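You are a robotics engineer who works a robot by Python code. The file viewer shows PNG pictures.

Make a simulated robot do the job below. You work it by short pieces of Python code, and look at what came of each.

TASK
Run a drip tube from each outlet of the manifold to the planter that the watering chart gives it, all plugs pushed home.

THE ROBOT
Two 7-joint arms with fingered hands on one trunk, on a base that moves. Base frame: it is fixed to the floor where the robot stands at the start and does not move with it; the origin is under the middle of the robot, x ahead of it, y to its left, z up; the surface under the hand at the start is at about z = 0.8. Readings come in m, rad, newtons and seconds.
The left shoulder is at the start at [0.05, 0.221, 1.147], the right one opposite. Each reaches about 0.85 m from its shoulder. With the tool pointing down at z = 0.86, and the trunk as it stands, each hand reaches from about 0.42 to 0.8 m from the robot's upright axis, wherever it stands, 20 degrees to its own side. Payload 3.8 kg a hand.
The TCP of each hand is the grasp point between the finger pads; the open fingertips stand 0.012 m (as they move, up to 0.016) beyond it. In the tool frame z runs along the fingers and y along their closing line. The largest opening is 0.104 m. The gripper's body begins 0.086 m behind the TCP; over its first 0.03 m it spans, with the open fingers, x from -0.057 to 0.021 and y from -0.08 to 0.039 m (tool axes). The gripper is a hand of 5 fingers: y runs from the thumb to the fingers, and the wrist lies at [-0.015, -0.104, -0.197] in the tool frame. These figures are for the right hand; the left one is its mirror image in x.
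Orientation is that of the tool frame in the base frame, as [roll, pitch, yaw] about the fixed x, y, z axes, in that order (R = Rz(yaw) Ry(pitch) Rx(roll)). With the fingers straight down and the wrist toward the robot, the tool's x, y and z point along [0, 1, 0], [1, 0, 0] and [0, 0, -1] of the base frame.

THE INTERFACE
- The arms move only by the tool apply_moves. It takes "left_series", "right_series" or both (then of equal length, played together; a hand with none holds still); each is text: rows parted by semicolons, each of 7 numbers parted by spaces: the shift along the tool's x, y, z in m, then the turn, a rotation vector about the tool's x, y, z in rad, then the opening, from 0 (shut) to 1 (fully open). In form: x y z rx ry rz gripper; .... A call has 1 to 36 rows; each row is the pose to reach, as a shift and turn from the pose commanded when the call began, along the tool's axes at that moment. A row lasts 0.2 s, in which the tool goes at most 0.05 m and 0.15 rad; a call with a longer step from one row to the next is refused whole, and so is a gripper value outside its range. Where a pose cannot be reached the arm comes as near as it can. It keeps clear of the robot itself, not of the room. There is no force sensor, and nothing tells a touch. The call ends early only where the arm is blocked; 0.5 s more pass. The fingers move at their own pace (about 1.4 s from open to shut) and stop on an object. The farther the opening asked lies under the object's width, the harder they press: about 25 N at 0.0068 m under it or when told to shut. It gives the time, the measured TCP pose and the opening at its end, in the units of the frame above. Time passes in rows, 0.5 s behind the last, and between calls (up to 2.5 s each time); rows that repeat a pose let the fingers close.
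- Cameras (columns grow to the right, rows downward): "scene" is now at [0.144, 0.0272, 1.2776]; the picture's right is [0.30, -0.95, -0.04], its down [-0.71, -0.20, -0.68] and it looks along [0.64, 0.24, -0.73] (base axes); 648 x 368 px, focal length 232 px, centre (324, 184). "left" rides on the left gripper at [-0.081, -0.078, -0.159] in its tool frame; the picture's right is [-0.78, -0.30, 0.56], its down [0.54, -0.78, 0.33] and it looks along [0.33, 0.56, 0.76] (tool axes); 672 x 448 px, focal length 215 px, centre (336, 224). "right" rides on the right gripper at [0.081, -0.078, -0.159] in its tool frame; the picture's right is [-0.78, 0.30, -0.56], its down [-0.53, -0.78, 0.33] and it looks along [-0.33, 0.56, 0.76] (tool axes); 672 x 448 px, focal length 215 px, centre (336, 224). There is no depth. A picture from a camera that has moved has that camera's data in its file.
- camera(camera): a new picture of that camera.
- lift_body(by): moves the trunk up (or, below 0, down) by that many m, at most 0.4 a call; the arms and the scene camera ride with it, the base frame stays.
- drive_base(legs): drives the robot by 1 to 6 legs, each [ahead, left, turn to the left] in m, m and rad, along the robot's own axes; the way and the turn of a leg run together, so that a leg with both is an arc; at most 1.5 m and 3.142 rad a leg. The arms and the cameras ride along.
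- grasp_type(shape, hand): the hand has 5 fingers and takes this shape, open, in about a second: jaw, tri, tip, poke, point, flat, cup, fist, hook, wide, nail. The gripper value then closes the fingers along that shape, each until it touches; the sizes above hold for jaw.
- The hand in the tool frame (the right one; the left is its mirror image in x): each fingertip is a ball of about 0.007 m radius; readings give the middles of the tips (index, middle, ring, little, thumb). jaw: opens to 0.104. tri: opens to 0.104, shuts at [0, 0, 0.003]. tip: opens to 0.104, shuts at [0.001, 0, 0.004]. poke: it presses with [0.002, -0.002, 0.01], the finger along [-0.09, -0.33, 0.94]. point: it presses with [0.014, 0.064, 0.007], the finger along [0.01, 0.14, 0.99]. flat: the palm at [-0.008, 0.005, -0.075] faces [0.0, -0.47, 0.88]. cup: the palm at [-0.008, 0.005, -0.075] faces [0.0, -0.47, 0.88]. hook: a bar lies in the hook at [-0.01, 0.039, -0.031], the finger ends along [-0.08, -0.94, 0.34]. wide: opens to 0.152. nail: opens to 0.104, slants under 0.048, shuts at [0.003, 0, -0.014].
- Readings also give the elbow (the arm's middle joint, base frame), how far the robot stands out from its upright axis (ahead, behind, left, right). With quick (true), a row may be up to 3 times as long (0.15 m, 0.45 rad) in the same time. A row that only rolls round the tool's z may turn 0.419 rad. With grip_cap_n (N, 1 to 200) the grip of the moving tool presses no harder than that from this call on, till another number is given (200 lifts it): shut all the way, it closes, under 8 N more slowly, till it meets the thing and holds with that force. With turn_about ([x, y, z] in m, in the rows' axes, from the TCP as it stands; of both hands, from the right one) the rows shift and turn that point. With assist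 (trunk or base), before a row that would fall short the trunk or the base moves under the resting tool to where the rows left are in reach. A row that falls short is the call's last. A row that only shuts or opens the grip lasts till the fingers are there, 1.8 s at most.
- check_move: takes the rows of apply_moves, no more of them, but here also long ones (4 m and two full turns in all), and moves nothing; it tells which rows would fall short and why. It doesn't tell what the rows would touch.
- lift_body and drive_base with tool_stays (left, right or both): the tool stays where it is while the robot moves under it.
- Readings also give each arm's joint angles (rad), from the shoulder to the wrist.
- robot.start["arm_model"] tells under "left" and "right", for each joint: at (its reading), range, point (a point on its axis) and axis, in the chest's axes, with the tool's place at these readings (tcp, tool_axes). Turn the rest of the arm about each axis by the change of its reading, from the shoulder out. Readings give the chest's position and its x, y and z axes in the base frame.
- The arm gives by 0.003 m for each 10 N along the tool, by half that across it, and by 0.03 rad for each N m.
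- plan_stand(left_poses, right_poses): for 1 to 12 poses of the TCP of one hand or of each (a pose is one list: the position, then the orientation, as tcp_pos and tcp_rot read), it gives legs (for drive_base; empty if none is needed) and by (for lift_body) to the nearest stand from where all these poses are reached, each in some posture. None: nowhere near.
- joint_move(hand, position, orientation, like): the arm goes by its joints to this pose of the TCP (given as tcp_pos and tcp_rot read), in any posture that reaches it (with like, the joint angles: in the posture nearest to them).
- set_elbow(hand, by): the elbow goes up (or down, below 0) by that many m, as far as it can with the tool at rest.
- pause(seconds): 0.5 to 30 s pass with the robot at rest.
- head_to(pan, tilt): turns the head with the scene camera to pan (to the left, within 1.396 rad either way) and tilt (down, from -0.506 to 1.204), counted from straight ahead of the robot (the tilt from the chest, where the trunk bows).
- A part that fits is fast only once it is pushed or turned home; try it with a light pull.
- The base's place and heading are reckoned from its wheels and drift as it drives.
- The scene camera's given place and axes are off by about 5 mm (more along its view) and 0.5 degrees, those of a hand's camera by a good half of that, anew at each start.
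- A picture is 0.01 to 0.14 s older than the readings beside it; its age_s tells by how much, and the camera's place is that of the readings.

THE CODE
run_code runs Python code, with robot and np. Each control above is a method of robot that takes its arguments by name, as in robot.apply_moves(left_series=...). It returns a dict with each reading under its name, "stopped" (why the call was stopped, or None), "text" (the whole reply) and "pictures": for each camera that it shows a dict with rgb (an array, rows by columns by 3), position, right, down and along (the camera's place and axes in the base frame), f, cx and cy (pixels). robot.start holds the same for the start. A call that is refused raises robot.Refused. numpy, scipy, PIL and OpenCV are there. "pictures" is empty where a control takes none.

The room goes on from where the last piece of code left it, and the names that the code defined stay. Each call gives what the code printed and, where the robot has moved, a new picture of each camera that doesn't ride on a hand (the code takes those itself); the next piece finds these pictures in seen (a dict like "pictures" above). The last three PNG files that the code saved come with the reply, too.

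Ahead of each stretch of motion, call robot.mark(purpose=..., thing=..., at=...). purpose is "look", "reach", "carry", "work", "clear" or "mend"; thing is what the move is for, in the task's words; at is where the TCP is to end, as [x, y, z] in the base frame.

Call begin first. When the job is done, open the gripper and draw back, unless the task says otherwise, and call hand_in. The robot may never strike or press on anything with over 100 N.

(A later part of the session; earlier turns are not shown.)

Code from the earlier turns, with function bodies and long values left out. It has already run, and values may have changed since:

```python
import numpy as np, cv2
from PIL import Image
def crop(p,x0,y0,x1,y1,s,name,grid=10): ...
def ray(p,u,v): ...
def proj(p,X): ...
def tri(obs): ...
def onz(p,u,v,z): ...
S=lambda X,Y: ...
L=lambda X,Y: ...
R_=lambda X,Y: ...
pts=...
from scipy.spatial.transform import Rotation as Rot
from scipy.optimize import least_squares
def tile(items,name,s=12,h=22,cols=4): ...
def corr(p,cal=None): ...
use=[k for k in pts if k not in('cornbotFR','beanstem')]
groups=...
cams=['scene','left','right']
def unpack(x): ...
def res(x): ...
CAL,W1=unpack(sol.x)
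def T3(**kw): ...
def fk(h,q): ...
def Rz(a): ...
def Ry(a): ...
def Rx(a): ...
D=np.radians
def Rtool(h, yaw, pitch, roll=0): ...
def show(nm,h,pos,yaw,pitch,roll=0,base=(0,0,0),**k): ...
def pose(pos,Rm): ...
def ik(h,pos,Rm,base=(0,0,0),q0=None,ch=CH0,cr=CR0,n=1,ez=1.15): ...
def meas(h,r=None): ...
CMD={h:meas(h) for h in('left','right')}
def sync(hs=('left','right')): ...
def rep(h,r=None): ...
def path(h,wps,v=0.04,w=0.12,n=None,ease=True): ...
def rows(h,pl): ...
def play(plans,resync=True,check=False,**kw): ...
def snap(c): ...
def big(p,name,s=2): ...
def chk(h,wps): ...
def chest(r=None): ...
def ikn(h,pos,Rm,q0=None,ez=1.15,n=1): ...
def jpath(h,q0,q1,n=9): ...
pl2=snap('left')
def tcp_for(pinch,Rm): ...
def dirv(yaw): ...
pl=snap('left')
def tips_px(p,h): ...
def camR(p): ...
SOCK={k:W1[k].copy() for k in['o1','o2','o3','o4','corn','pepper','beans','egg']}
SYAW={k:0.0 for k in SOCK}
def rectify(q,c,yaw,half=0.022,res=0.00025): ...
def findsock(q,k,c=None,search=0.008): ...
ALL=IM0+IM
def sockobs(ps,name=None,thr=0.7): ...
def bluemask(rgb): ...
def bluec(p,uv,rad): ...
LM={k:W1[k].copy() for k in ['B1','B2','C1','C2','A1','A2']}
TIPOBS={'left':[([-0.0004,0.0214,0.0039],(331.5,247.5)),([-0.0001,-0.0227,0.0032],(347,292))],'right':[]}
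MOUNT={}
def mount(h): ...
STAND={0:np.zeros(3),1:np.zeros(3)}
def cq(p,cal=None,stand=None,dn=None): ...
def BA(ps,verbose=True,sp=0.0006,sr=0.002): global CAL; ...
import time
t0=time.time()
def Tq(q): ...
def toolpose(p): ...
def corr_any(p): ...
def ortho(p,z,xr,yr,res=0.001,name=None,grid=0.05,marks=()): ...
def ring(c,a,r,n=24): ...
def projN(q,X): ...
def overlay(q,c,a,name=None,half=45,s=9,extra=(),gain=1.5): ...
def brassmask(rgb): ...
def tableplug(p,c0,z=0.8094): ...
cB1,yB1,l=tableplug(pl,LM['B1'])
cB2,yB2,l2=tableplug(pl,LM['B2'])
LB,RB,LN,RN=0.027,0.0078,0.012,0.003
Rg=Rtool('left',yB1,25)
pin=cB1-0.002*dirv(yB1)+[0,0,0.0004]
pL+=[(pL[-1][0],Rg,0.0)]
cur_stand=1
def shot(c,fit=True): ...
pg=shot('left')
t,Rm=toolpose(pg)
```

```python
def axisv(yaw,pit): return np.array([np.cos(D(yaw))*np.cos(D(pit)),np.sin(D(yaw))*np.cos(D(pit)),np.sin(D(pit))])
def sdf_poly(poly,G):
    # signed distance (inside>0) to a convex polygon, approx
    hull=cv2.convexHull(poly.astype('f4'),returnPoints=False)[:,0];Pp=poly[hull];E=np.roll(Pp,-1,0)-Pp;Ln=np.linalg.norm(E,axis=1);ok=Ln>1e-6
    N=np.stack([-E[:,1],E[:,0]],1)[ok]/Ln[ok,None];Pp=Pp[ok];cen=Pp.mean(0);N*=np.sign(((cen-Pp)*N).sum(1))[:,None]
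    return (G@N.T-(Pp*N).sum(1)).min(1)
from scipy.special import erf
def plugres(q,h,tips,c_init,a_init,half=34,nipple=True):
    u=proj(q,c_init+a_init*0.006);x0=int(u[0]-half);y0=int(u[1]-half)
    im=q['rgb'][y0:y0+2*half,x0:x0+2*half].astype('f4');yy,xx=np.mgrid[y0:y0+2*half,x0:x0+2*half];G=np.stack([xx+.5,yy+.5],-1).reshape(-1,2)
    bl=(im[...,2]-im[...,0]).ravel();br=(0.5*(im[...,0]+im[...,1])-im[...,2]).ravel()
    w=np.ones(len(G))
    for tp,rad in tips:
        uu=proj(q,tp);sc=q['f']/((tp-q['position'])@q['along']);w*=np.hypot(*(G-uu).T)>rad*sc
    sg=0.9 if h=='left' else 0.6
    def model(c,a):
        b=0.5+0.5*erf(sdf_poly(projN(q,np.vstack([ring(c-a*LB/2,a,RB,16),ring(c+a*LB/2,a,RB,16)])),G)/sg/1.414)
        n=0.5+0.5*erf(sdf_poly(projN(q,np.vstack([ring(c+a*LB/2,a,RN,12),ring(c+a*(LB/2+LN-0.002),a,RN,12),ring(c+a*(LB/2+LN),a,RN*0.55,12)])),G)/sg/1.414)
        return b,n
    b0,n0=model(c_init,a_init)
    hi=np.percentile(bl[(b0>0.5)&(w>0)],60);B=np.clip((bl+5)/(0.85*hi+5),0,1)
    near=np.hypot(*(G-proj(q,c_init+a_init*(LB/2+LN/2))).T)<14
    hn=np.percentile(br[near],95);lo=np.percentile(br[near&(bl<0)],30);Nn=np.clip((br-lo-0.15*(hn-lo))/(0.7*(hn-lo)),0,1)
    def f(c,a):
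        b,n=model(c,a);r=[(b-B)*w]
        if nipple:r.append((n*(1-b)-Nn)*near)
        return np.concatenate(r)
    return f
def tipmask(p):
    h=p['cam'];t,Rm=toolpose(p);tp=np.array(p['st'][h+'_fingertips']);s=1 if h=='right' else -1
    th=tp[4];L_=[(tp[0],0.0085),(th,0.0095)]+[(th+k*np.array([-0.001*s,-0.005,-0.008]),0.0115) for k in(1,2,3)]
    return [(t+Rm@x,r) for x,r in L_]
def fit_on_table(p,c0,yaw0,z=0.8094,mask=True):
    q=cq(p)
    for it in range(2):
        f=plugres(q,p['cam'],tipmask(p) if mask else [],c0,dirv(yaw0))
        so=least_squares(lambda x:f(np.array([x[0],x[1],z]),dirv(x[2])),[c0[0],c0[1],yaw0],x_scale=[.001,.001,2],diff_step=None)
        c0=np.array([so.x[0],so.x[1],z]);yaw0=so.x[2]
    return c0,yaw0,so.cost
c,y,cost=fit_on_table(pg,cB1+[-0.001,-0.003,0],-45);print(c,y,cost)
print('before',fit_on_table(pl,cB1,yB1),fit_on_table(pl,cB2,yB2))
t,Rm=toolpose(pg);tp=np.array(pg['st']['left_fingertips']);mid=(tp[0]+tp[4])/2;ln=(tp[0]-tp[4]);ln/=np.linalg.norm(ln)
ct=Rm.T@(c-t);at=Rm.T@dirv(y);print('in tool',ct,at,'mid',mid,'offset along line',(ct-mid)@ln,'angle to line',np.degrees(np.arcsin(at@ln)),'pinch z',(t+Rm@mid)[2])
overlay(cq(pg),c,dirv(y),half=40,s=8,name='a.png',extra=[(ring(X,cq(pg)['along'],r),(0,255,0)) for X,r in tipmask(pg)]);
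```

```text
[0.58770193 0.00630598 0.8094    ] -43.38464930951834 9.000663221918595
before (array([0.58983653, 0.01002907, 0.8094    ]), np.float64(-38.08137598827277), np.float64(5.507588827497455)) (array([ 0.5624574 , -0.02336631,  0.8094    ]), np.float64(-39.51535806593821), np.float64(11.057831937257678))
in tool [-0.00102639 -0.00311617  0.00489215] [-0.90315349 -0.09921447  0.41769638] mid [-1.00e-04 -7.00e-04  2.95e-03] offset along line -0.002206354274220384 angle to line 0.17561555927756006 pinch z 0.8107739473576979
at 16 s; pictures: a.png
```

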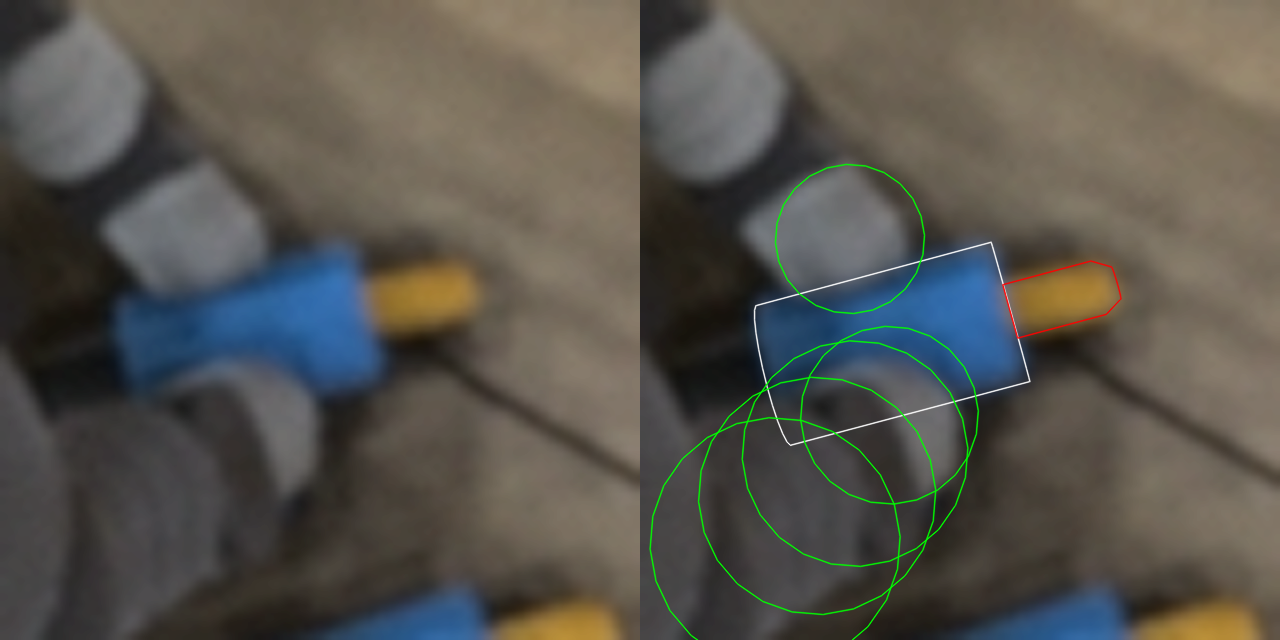

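```python
def refine(p,name=None,thr=0.75,skip=(),extra=None):
    # register one picture against the known sockets
    p.setdefault('dn',np.zeros(6));q=cq(p);obs={}
    for k in SOCK:
        if k in skip or k in DONE: continue
        o=findsock(q,k)
        if o is not None and o[1]>thr: obs[k]=o[0]
    p['obs']=dict(obs)
    if obs:
        def f(d):
            q=cq(p,dn=d);return np.concatenate([(proj(q,SOCK[k])-obs[k])/0.25 for k in obs]+[d/np.array([.0006]*3+[.002]*3)])
        so=least_squares(f,np.zeros(6),x_scale=0.001,loss='soft_l1');p['dn']=so.x
        print('reg',list(obs),'dn',(so.x*1000).round(1),'res px',(so.fun[:-6]*0.25).round(2))
    else: print('reg: no sockets')
DONE=set()
refine(pg);ALL.append(pg)
c,y,cost=fit_on_table(pg,c,y);t,Rm=toolpose(pg)
HOLD={'left':(Rm.T@(c-t),Rm.T@dirv(y))};print(HOLD)
def pose_for(h,k,gap,roll=0,pitch=25,dz=0,dy=0):
    # tool pose that puts the nipple's tip 'gap' before the socket face (negative: inside)
    ct,at=HOLD[h];a=dirv(SYAW[k]);R0=Rtool(h,SYAW[k],pitch,roll)
    v=R0@at;ax=np.cross(v,a);R1=Rot.from_rotvec(ax/max(np.linalg.norm(ax),1e-9)*np.arcsin(np.linalg.norm(ax))).as_matrix()@R0
    cen=SOCK[k]+[0,dy,dz]-a*(gap+LN+LB/2);return cen-R1@ct,R1
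CMD['left']=toolpose(pg)
ps_,Rs_=pose_for('left','corn',0.012,roll=5)
robot.mark(purpose='carry',thing='drip tube plug to the corn planter socket',at=list(pose_for('left','corn',-LN,roll=5)[0]))
pL=path('left',[([0.589,0.012,0.84],Rtool('left',-34,25)),([0.608,0.055,0.868],Rtool('left',-5,25,4)),(ps_,Rs_)],v=0.025,w=0.1)
play({'left':pL},check=True);play({'left':pL})
p1=shot('left');refine(p1);big(p1,'a.png')
def sockring(k,r):
    return ring(SOCK[k],dirv(SYAW[k]),r)
def showhold(p,k,name,half=45,s=7):
    t,Rm=toolpose(p);ct,at=HOLD[p['cam']];c=t+Rm@ct;a=Rm@at;n=dirv(SYAW[k]);tip=c+a*(LB/2+LN)
    d=tip-SOCK[k];print('tip rel socket mm: along %.1f left %.1f up %.1f'%(d@n*1000,d@np.cross([0,0,1],n)*1000,d[2]*1000),'yaw %.1f pitch %.1f'%(np.degrees(np.arctan2(a[1],a[0]))-SYAW[k],np.degrees(np.arcsin(a[2]))))
    return overlay(cq(p),c,a,name=name,half=half,s=s,extra=[(sockring(k,0.0096),(0,255,255)),(sockring(k,0.0035),(0,255,255))])
showhold(p1,'corn','b.png');
```

```text
reg ['o1', 'corn', 'pepper'] dn [-0.4  0.1  1.1 -0.2 -1.2  0.1] res px [ 0.02 -0.05  0.02  0.07 -0.06 -0.02]
{'left': (array([-0.00137231, -0.00349833,  0.00407176]), array([-0.90367397, -0.09826794,  0.41679343]))}
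11 rows every row is in reach
left fingertips at the last pose, as now bent (base frame): [[0.631, 0.106, 0.865], [0.6, 0.085, 0.91], [0.583, 0.08, 0.91], [0.57, 0.079, 0.911], [0.632, 0.085, 0.865]]
left 11 rows; err mm [ 1.8 -1.5 -2.5] deg [ 0.08 -0.05 -0.04]
left t 18.5 stopped None pos [0.6307 0.0957 0.8648] gap 0.0105 elbow [0.4004, 0.2493, 1.1235] q [1.665, 0.192, -1.854, 1.377, -2.135, 1.902, -0.161]
   tips [[-0.0009, 0.0099, 0.003], [0.0073, -0.0029, -0.0593], [0.0254, -0.0037, -0.0662], [0.0375, -0.0057, -0.0709], [-0.001, -0.0116, 0.0024]] chest [0.0706, -0.0012, 1.1509] base [0.0568, 0.0013, -0.001]
reg ['o1'] dn [-0.3 -0.1  0.   0.4 -1.5 -0.9] res px [-0.09 -0.03]
tip rel socket mm: along -11.5 left 1.2 up -3.1 yaw 0.1 pitch 0.0
at 18 s; pictures: scene, a.png, b.png
```

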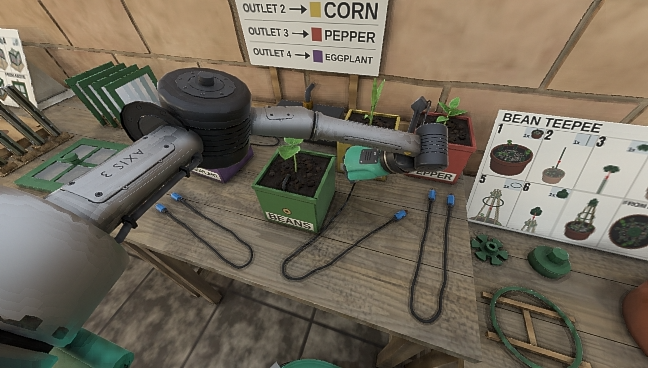

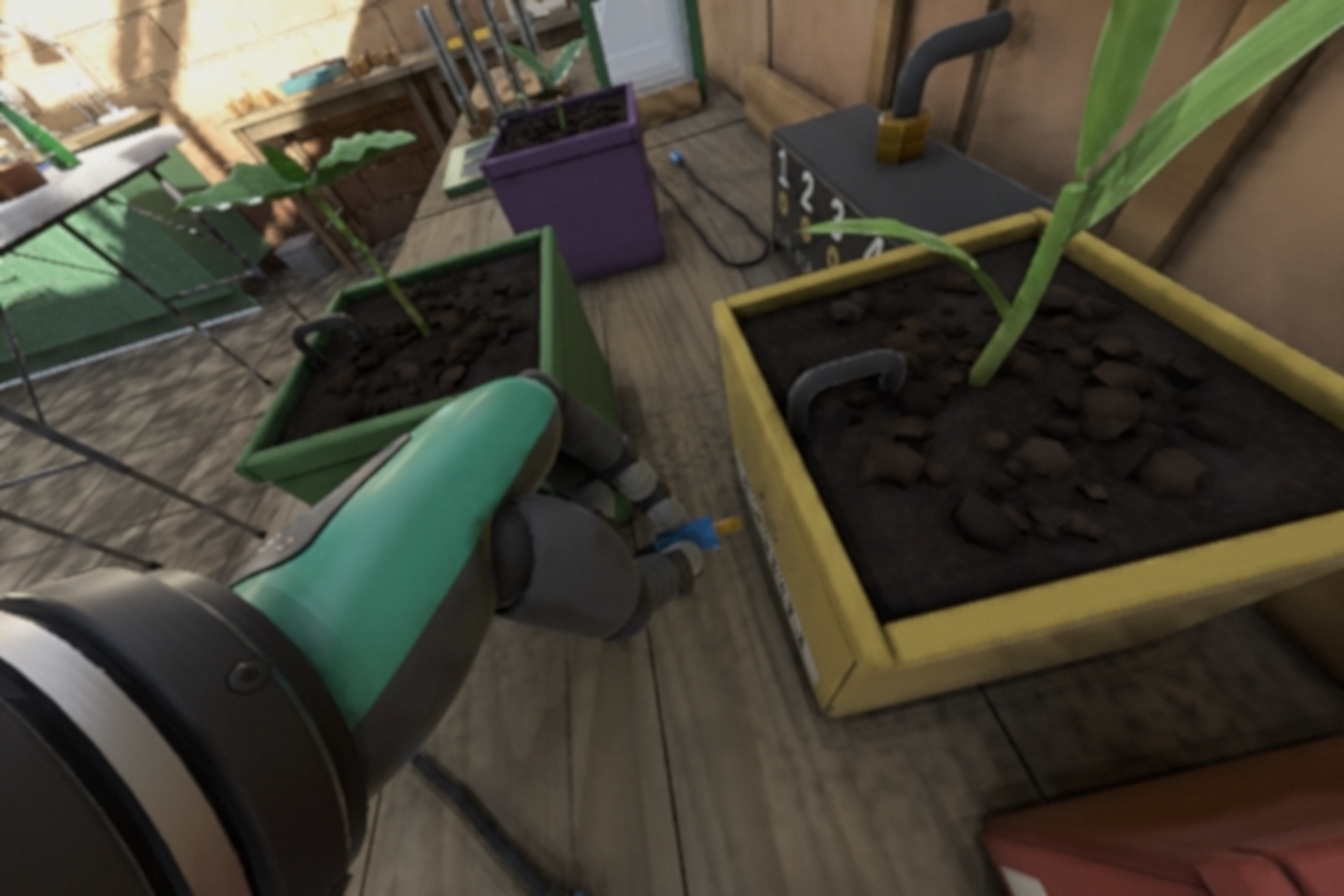

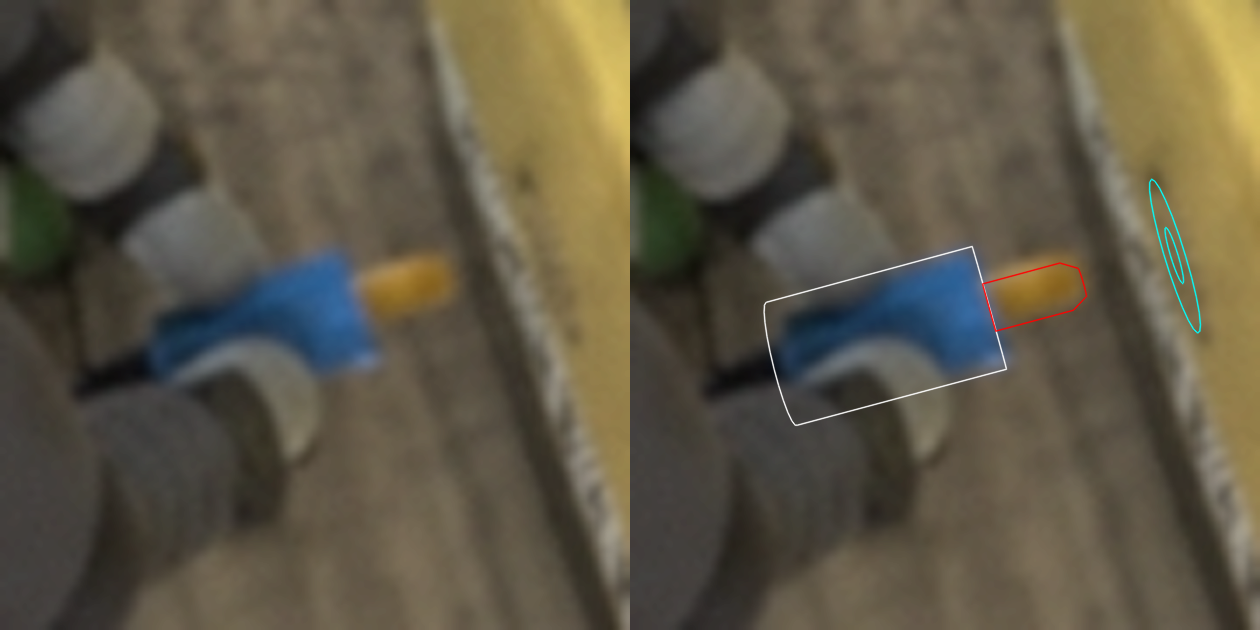

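```python
def cr(p,x0,y0,x1,y1,s,gain=1.0):
    return np.clip(cv2.resize(p['rgb'][y0:y1,x0:x1],None,fx=s,fy=s,interpolation=cv2.INTER_CUBIC)*gain,0,255).astype('u1')
def grid(im,s,step=10):
    im=im.copy()
    for x in range(0,im.shape[1],s*step):
        for y in range(0,im.shape[0],s*step):cv2.circle(im,(x,y),1,(255,255,0),-1)
    return im
Image.fromarray(np.vstack([grid(cr(pg,305,240,385,300,10,2.0),10),grid(cr(p1,305,240,385,300,10,1.5),10)])).save('a.png')
pr1=shot('right');ps1=shot('scene')
t,Rm=toolpose(p1);c=t+Rm@HOLD['left'][0];a=Rm@HOLD['left'][1]
print(proj(cq(pr1),c),proj(cq(ps1),c))
big(pr1,'b.png');overlay(cq(ps1),c,a,name='c.png',half=30,s=9);
```

```text
[131.73416618 123.16064045] [358.72285498 170.39497219]
at 19 s; pictures: a.png, b.png, c.png
```

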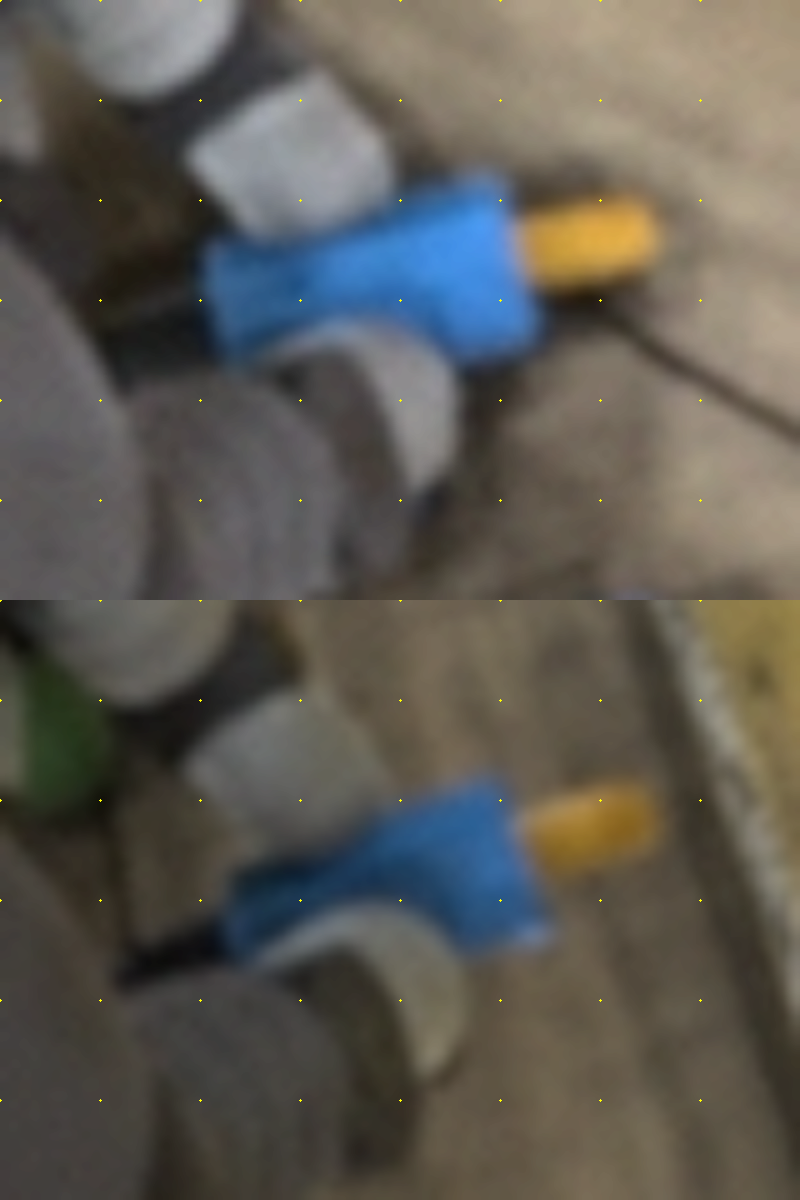

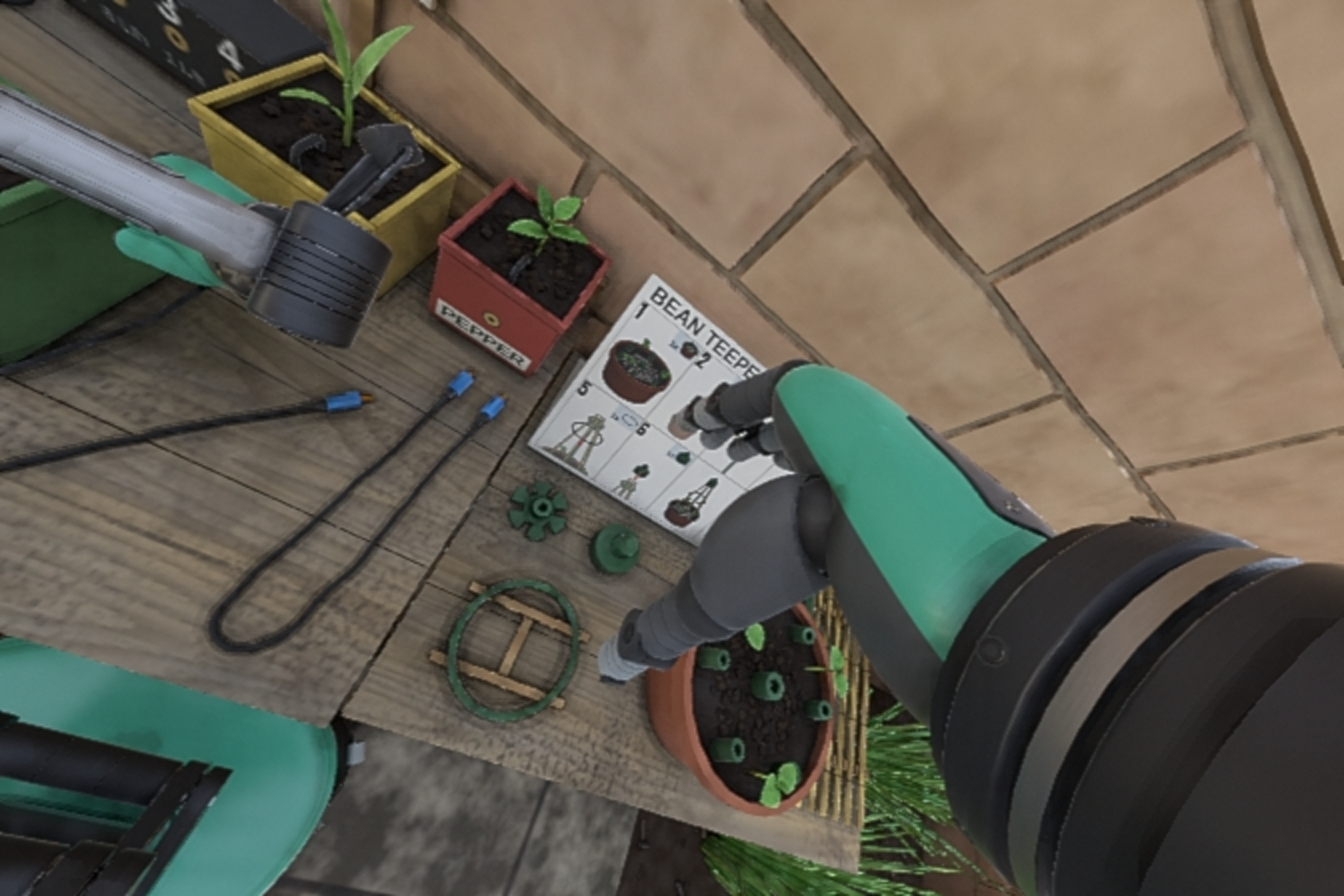

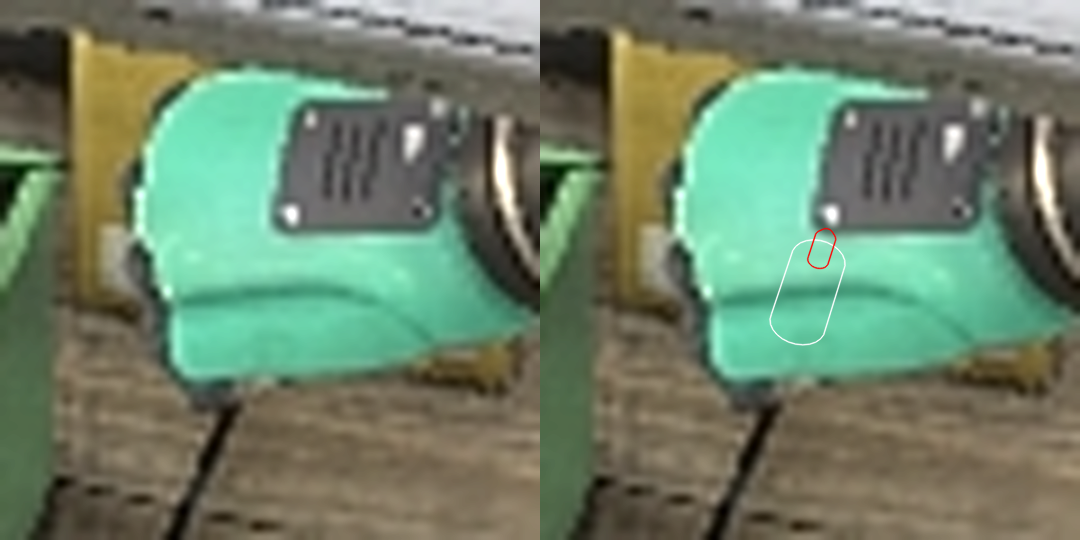

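```python
def campose(h,t,Rm):
    m=corr(MOUNT[h]);return dict(position=t+Rm@m['position'],right=Rm@m['right'],down=Rm@m['down'],along=Rm@m['along'],f=m['f'],cx=336.,cy=224.)
def handpts(h,t,Rm):
    s=1 if h=='right' else -1
    A=np.array([[0.02*s,0.07,0.01],[-0.05*s,0.07,0.01],[0,-0.068,0.01],[-0.058*s,0.04,-0.08],[0.024*s,0.04,-0.08],[0.02*s,-0.06,-0.06],[-0.015*s,-0.104,-0.197],[0.081*s,-0.078,-0.159],[-0.015*s,-0.05,-0.12]])
    return t+A@Rm.T
tR,RR=meas('right');tgt=SOCK['corn']-[0.012,0,0];rs=np.random.RandomState(1);best=[]
Lp=handpts('left',*meas('left'))
for i in range(150000):
    cp=np.array([rs.uniform(.48,.66),rs.uniform(-.3,-.12),rs.uniform(.9,1.0)]);d=tgt-cp
    if np.degrees(np.arctan2(d[1],d[0]))<60 or np.degrees(np.arctan2(-d[2],np.hypot(d[0],d[1])))>22:continue
    rv=rs.normal(size=3);rv*=rs.uniform(0.4,1.7)/np.linalg.norm(rv);Rm=Rot.from_rotvec(rv).as_matrix()@RR
    m=MOUNT['right'];t=cp-Rm@m['position'];dc=Rm.T@d;z=dc@m['along']
    if z<0.05:continue
    u=336+215*(dc@m['right'])/z;v=224+215*(dc@m['down'])/z
    if not(70<u<290 and 50<v<380):continue
    hp=handpts('right',t,Rm)
    if hp[:,2].min()<0.86 or hp[:,0].max()>0.66 or hp[:,1].max()>-0.08 or ((hp[:,0]>0.57)&(hp[:,1]<-0.16)&(hp[:,2]<0.95)).any():continue
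    best.append((np.linalg.norm(rv)+2*np.linalg.norm(d),t,Rm,cp,u,v,rv))
best.sort(key=lambda b:b[0]);print(len(best))
for b in best[:6]:
    q,e,el,wr=ikn('right',b[1],b[2],ez=1.1);print(round(b[0],2),b[1].round(3),'cam',b[3].round(3),round(b[4]),round(b[5]),'rv',b[6].round(2),'z',b[2][:,2].round(2),'ik',round(e,3),q.round(2),el.round(2),wr.round(2))
```

```text
0
at 19 s; pictures: none, as the robot has not moved
```

```python
best=[];m=MOUNT['right'];N=600000
cp=np.stack([rs.uniform(.48,.66,N),rs.uniform(-.35,-.12,N),rs.uniform(.88,1.06,N)],1);d=tgt-cp
ok=(np.degrees(np.arctan2(d[:,1],d[:,0]))>60)&(np.degrees(np.arctan2(-d[:,2],np.hypot(d[:,0],d[:,1])))<27)
cp=cp[ok];d=d[ok];rv=rs.normal(size=(len(cp),3));rv*=(rs.uniform(0.4,2.2,len(cp))/np.linalg.norm(rv,axis=1))[:,None]
Rms=Rot.from_rotvec(rv).as_matrix()@RR;dc=np.einsum('nji,nj->ni',Rms,d);z=dc@m['along'];u=336+215*(dc@m['right'])/z;v=224+215*(dc@m['down'])/z
ok=(z>0.05)&(u>70)&(v>45)&(v<390)&((u<280)|((v<160)&(u<600)))
for i in np.where(ok)[0]:
    t=cp[i]-Rms[i]@m['position'];hp=handpts('right',t,Rms[i])
    if hp[:,2].min()<0.86 or hp[:,0].max()>0.67 or hp[:,1].max()>-0.07 or ((hp[:,0]>0.6)&(hp[:,1]<-0.16)&(hp[:,2]<0.96)).any():continue
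    best.append((np.linalg.norm(rv[i])+2*np.linalg.norm(d[i]),t,Rms[i],cp[i],u[i],v[i],rv[i]))
best.sort(key=lambda b:b[0]);print(len(best))
for b in best[:8]:
    q,e,el,wr=ikn('right',b[1],b[2],ez=1.1);print(round(b[0],2),b[1].round(3),'cam',b[3].round(3),round(b[4]),round(b[5]),'rv',b[6].round(2),'z',b[2][:,2].round(2),'ik',round(e,3),q.round(2),el.round(2),wr.round(2))
print(onz(cq(pr1),652/2,275/2,0.9),tri([(cq(pr1),652/2,275/2),(cq(pl2),1255/2,310/2)]))
```

```text
720
2.15 [ 0.586 -0.18   0.876] cam [ 0.486 -0.239  1.031] 378 119 rv [ 0.   -0.04  1.33] z [ 0.02  0.02 -1.  ] ik 0.058 [ 2.27  0.81 -2.57  2.01 -1.84  0.21 -3.  ] [ 0.3  -0.42  1.24] [ 0.48 -0.22  1.04]
2.31 [ 0.559 -0.153  0.93 ] cam [ 0.489 -0.29   1.048] 279 251 rv [ 1.39  0.07 -0.15] z [ 0.04  0.98 -0.18] ik 0.0 [ 1.44  1.34 -1.81  1.94 -2.61 -0.28 -0.86] [ 0.2  -0.5   1.11] [ 0.45 -0.34  0.97]
2.31 [ 0.606 -0.175  0.889] cam [ 0.506 -0.269  1.026] 359 152 rv [ 0.11 -0.19  1.44] z [ 0.07  0.19 -0.98] ik 0.031 [ 2.06  0.66 -2.57  1.32 -2.86 -0.86 -1.99] [ 0.34 -0.39  1.2 ] [ 0.61 -0.32  1.03]
2.36 [ 0.499 -0.166  0.917] cam [ 0.537 -0.31   1.041] 356 144 rv [1.22 0.53 0.58] z [-0.66  0.7  -0.26] ik 0.004 [ 0.52  0.26  0.19  1.46 -1.57  1.93 -3.  ] [ 0.24 -0.3   0.89] [ 0.55 -0.38  0.97]
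2.37 [ 0.471 -0.189  0.91 ] cam [ 0.49  -0.33   1.043] 370 142 rv [1.12 0.4  0.73] z [-0.63  0.66 -0.4 ] ik 0.032 [ 0.43  0.25  0.28  1.68 -1.56  2.01 -3.  ] [ 0.22 -0.3   0.88] [ 0.51 -0.39  1.  ]
2.39 [ 0.481 -0.172  0.907] cam [ 0.522 -0.286  1.058] 423 132 rv [0.89 0.5  1.08] z [-0.73  0.37 -0.57] ik 0.07 [ 0.59  0.39 -0.03  1.69 -1.46  2.01 -3.  ] [ 0.25 -0.33  0.91] [ 0.55 -0.32  1.06]
2.41 [ 0.602 -0.154  0.98 ] cam [ 0.484 -0.3    1.031] 271 259 rv [ 0.67 -0.67  1.15] z [ 0.13  0.77 -0.63] ik 0.0 [ 1.74  1.08 -1.97  1.51 -2.86 -0.92 -1.87] [ 0.27 -0.47  1.14] [ 0.56 -0.37  1.02]
2.42 [ 0.58  -0.192  0.877] cam [ 0.492 -0.269  1.031] 405 145 rv [-0.02 -0.04  1.55] z [ 0.04  0.02 -1.  ] ik 0.081 [ 2.24  0.8  -2.57  2.04 -2.04  0.19 -3.  ] [ 0.31 -0.42  1.23] [ 0.47 -0.22  1.03]
[ 0.9071903  -0.20862063  0.9       ] (array([ 0.81970759, -0.1999328 ,  0.96896422]), [array([ 0.3, -0.6]), array([-0.7,  1.4])])
at 19 s; pictures: none, as the robot has not moved
```

```python
Rob=Rx(D(80))@Rtool('right',90,0);tob=np.array([0.62,-0.115,0.90])
q=campose('right',tob,Rob);print(q['position'].round(3),proj(q,tgt),handpts('right',tob,Rob).round(3))
sync(['right'])
pR=path('right',[([0.55,-0.2,1.0],Rx(D(55))@Rtool('right',90,0)),(tob,Rob)])
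play({'right':pR},check=True)
robot.mark(purpose='look',thing='tilt of the plug before the corn socket',at=list(tob))
play({'right':pR})
pr2=shot('right');refine(pr2);big(pr2,'a.png')
t,Rm=toolpose(p1);c=t+Rm@HOLD['left'][0];a=Rm@HOLD['left'][1]
overlay(cq(pr2),c,a,name='b.png',half=30,s=10,gain=1.2,extra=[(sockring('corn',0.0096),(0,255,255))]);
```

```text
[ 0.539 -0.259  1.005] [272.52199993 265.21880282] [[ 0.69  -0.102  0.918]
 [ 0.69  -0.114  0.849]
 [ 0.552 -0.105  0.898]
 [ 0.66  -0.204  0.857]
 [ 0.66  -0.19   0.938]
 [ 0.56  -0.171  0.93 ]
 [ 0.516 -0.312  0.919]
 [ 0.542 -0.258  1.007]
 [ 0.57  -0.236  0.906]]
14 rows every row is in reach
right fingertips at the last pose, as now bent (base frame): [[0.679, -0.111, 0.905], [0.68, -0.113, 0.888], [0.68, -0.12, 0.872], [0.678, -0.141, 0.861], [0.562, -0.113, 0.9]]
right 14 rows; err mm [-0.1 -1.6  0.5] deg [-0.13 -0.11 -0.01]
right t 22.2 stopped None pos [ 0.6199 -0.1166  0.9005] gap 0.1039 elbow [0.2016, -0.4089, 0.9414] q [0.447, 0.738, -0.464, 1.602, -1.051, 0.574, -3.021]
   tips [[0.0059, 0.0577, 0.003], [-0.0116, 0.0588, 0.0043], [-0.0286, 0.0594, 0.0], [-0.0426, 0.0575, -0.019], [0.0005, -0.0591, 0.0025]] chest [0.0685, 0.0006, 1.1525] base [0.0568, 0.0012, -0.001]
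reg: no sockets
at 22 s; pictures: scene, a.png, b.png
```

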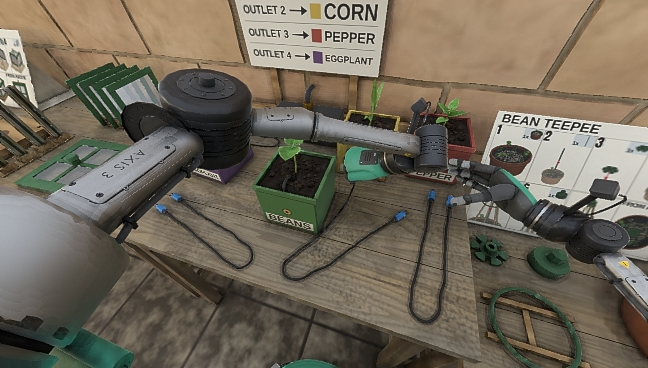

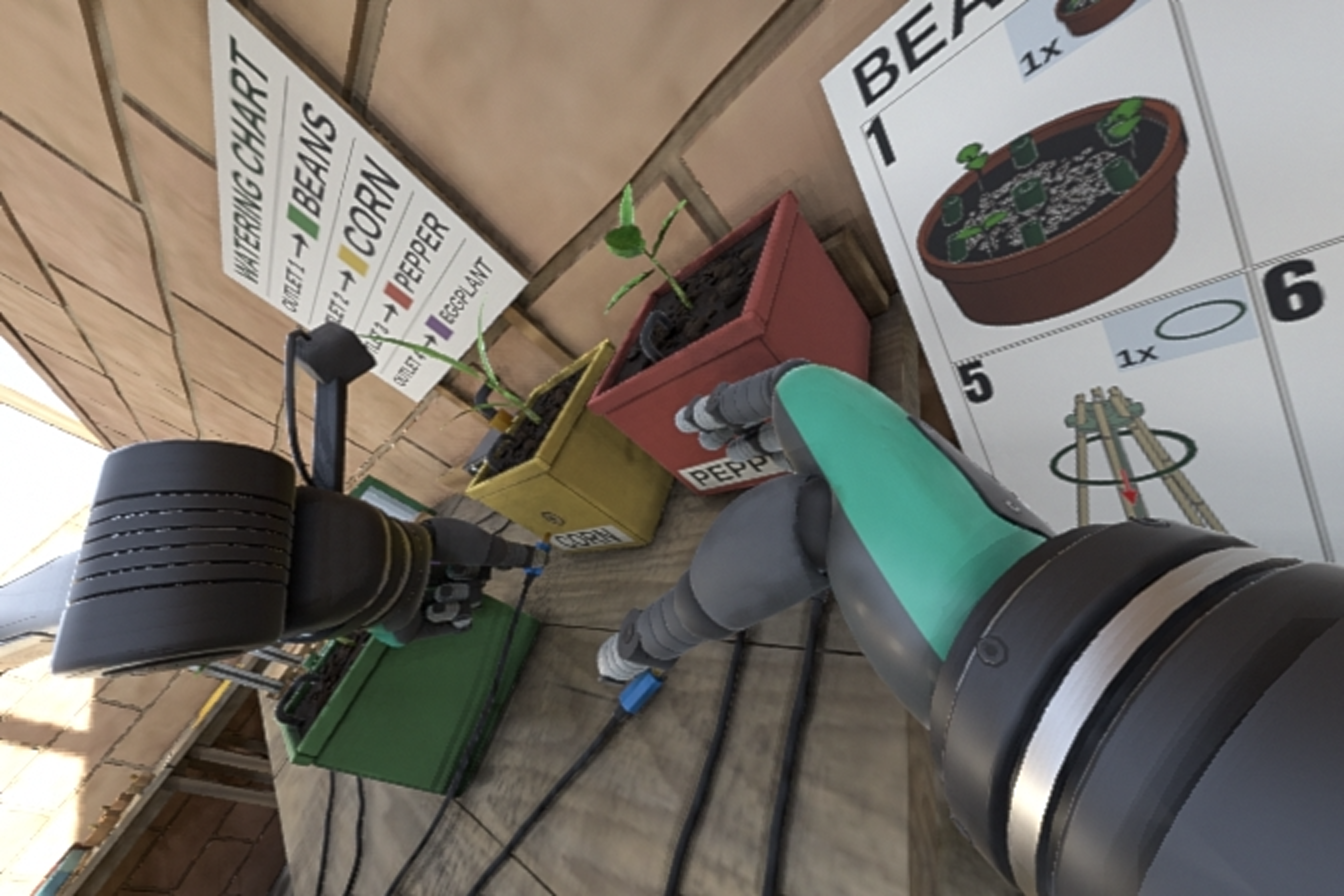

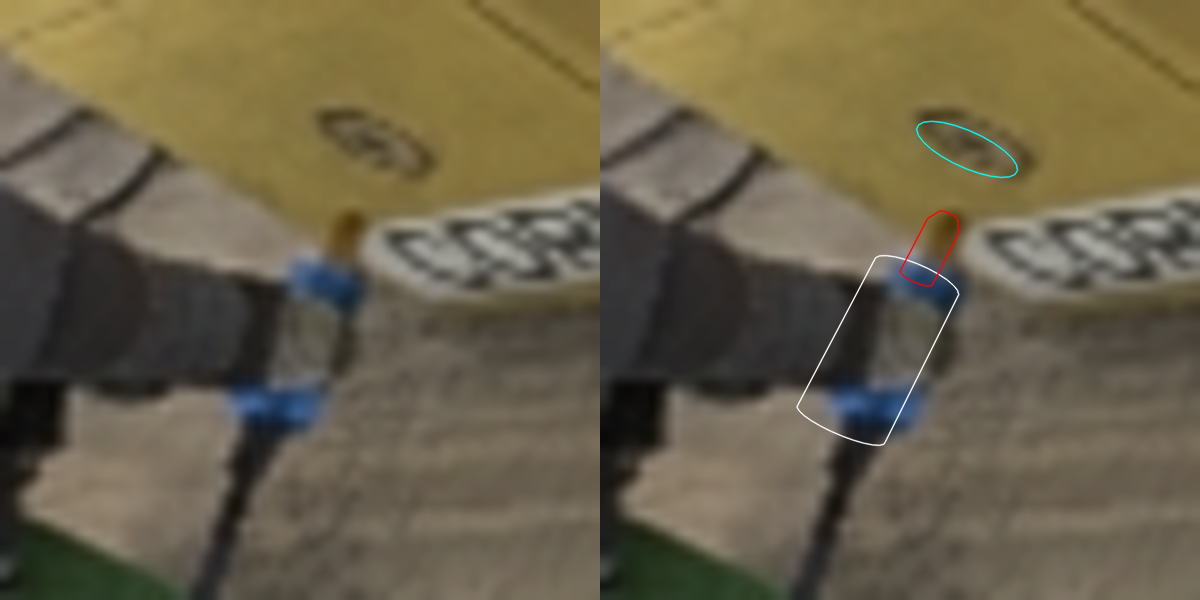

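```python
def regobs(p,obs,sig=0.25,sp=0.0006,sr=0.002):
    Lm={**SOCK,**LM};p['obs'].update(obs)
    def f(d):
        q=cq(p,dn=d);return np.concatenate([(proj(q,Lm[k])-o)/(sig if k in SOCK else 1.0) for k,o in p['obs'].items()]+[d/np.array([sp]*3+[sr]*3)])
    so=least_squares(f,np.zeros(6),x_scale=0.001,loss='soft_l1');p['dn']=so.x;print('dn',(so.x*1000).round(1),'res',so.fun[:-6].round(1))
def cropxy(q,c,a,half,s,X,Y):
    u=proj(q,c+a*0.008);return np.array([int(u[0]-half)+X/s,int(u[1]-half)+Y/s])
o=findsock(cq(pr2),'corn');print(o[0],o[1],cropxy(cq(pr2),c,a,30,10,376,143))
uvR=cropxy(cq(pr2),c,a,30,10,376,143)
p1b=shot('left');refine(p1b)
t,Rm=toolpose(p1b);c=t+Rm@HOLD['left'][0];a=Rm@HOLD['left'][1]
regobs(pr2,{'corn':(uvR+o[0])/2})
Image.fromarray(showhold(p1b,'corn',None,half=45,s=7)).save('a.png')
im=rectify(cq(p1b),SOCK['corn'],0,half=0.03)[0];Image.fromarray(cv2.resize(im,None,fx=3,fy=3)).save('b.png')
```

```text
[276.57867907 259.41824246] 0.5876104831695557 [276.6 259.3]
reg ['o1'] dn [-0.4 -0.1  0.   0.5 -1.6 -0.9] res px [-0.1  -0.04]
dn [-0.4  0.3 -0.1 -1.4 -2.4 -0.1] res [-0.4  0.3]
tip rel socket mm: along -11.5 left 1.1 up -2.9 yaw 0.1 pitch 0.1
at 22 s; pictures: a.png, b.png
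```

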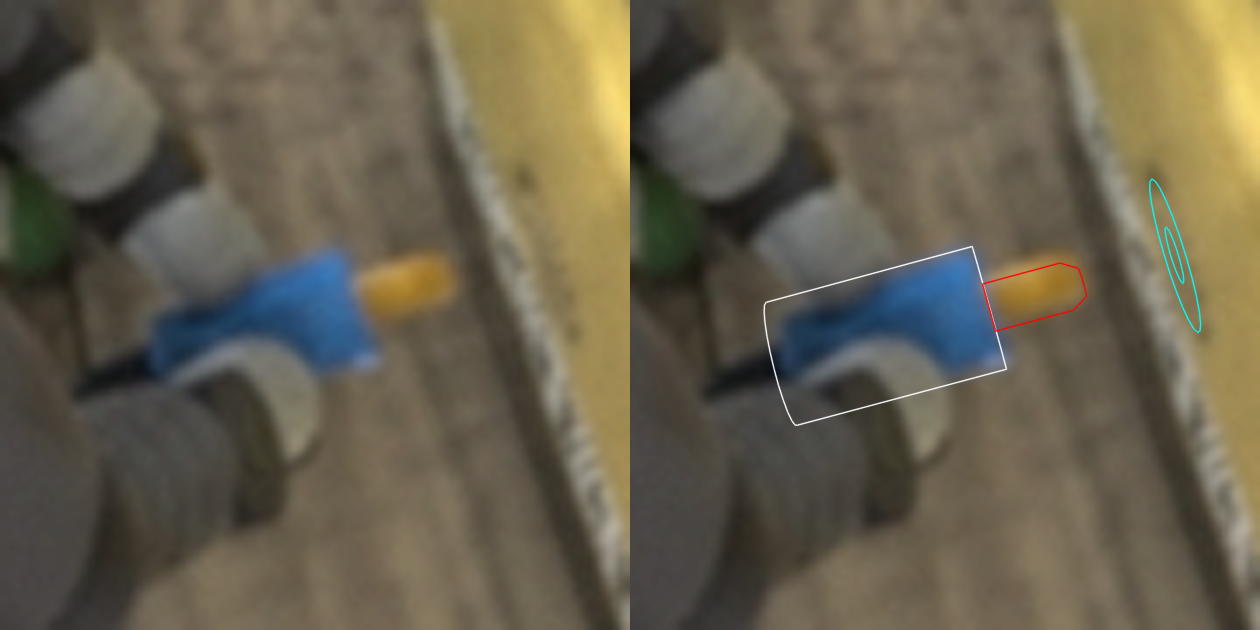

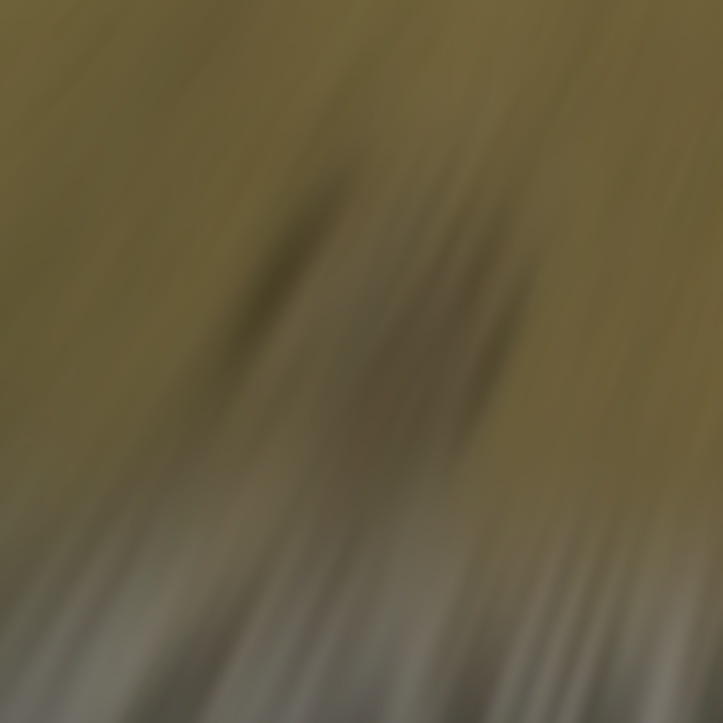

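```python
q=cq(p1b);uS=cropxy(q,c,a,45,7,550,257);uT=cropxy(q,c,a,45,7,455,274);uRr=cropxy(q,c,a,45,7,165,378)
regobs(p1b,{'corn':uS})
def fit2(views,c0,a0,prior=None):
    # views: list of (q,hand,mask,half,nipple)
    yaw=np.degrees(np.arctan2(a0[1],a0[0]));pit=np.degrees(np.arcsin(a0[2]));x=np.r_[c0,yaw,pit]
    for it in range(2):
        fs=[plugres(q,h,mk,x[:3],axisv(x[3],x[4]),half=hf,nipple=nb) for q,h,mk,hf,nb in views]
        def F(x):
            r=[f(x[:3],axisv(x[3],x[4])) for f in fs]
            if prior:r.append(prior(x))
            return np.concatenate(r)
        so=least_squares(F,x,x_scale=[.001,.001,.001,2,2]);x=so.x
    return x[:3],axisv(x[3],x[4]),so.cost
mk=tipmask(p1b);t,Rm=toolpose(p1b)
mkR=[(X,r*0.95) for X,r in mk[1:]]
c2,a2,cost=fit2([(cq(p1b),'left',mk,34,True),(cq(pr2),'right',mkR,20,False)],c+[0,0,-0.002],axisv(3,6));print(c2,a2,cost)
HOLD['left']=(Rm.T@(c2-t),Rm.T@a2);print(HOLD)
A=showhold(p1b,'corn',None,half=42,s=7)
B=overlay(cq(pr2),c2,a2,half=21,s=14,gain=1.2,extra=[(sockring('corn',0.0096),(0,255,255)),(np.array([c2,c2+a2*0.04]),(0,255,0))])
Image.fromarray(np.vstack([A,B])).save('a.png')
```

```text
dn [-1.  -0.4  0.2  0.6 -1.   0.4] res [ 0.1  0.1 -0.4 -0.2]
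[0.63269554 0.09550033 0.8588983 ] [0.99264785 0.1034197  0.06288571] 13.143882606379552
{'left': (array([-0.00099747, -0.00412232,  0.00626556]), array([-0.92879819,  0.01082884,  0.37042768]))}
tip rel socket mm: along -11.6 left 3.8 up -3.4 yaw 5.9 pitch 3.6
at 22 s; pictures: a.png
```

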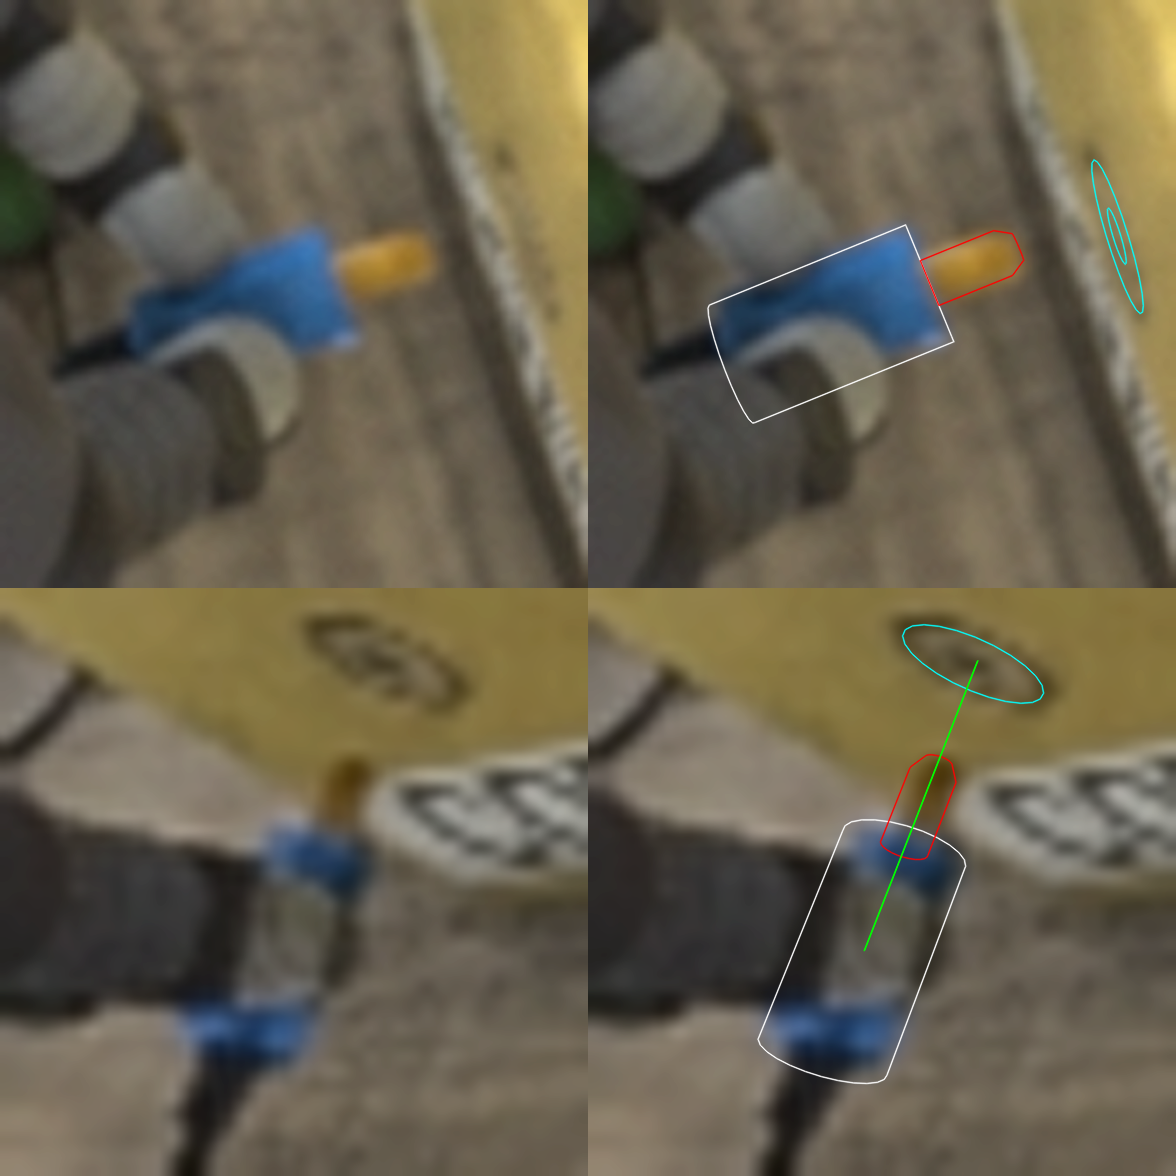

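```python
CMD['left']=toolpose(p1b)
ps_,Rs_=pose_for('left','corn',0.003,roll=5)
robot.mark(purpose='work',thing='push the plug into the corn planter socket',at=list(pose_for('left','corn',-LN,roll=5)[0]))
play({'left':path('left',[(ps_,Rs_)],n=3)},resync=False)
p2=shot('left');refine(p2);pr3=shot('right');pr3['dn']=pr2['dn']
print(np.abs(pr3['position']-pr2['position']).max(),findsock(cq(pr3),'corn')[:2])
def two(pL_,pR_,k,name,h='left',hs=21):
    t,Rm=toolpose(pL_);c=t+Rm@HOLD[h][0];a=Rm@HOLD[h][1]
    A=showhold(pL_,k,None,half=42,s=7)
    B=overlay(cq(pR_),c,a,half=hs,s=294//hs,gain=1.2,extra=[(sockring(k,0.0096),(0,255,255)),(np.array([c,c+a*0.03]),(0,255,0))])
    Image.fromarray(np.vstack([A,B])).save(name)
two(p2,pr3,'corn','a.png')
```

```text
left 3 rows; err mm [ 1.3 -2.4  2.6] deg [-0.06 -0.28  0.08]
left t 23.1 stopped None pos [0.6392 0.0956 0.8723] gap 0.0099 elbow [0.4018, 0.2543, 1.133] q [1.691, 0.218, -1.855, 1.389, -2.133, 1.847, -0.29]
   tips [[-0.0009, 0.0099, 0.003], [0.0073, -0.0029, -0.0593], [0.0254, -0.0037, -0.0662], [0.0375, -0.0057, -0.0709], [-0.0004, -0.0105, 0.0026]] chest [0.0686, 0.0008, 1.1524] base [0.0568, 0.0013, -0.001]
reg ['o1', 'o2'] dn [-0.6 -0.1  0.   0.5 -2.8 -1.1] res px [-0.04 -0.02 -0.09 -0.02]
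0.00030000000000002247 (array([276.67759665, 259.44634394]), 0.6645023822784424)
tip rel socket mm: along -3.1 left -2.4 up 3.0 yaw 0.2 pitch 0.3
at 23 s; pictures: scene, a.png
```

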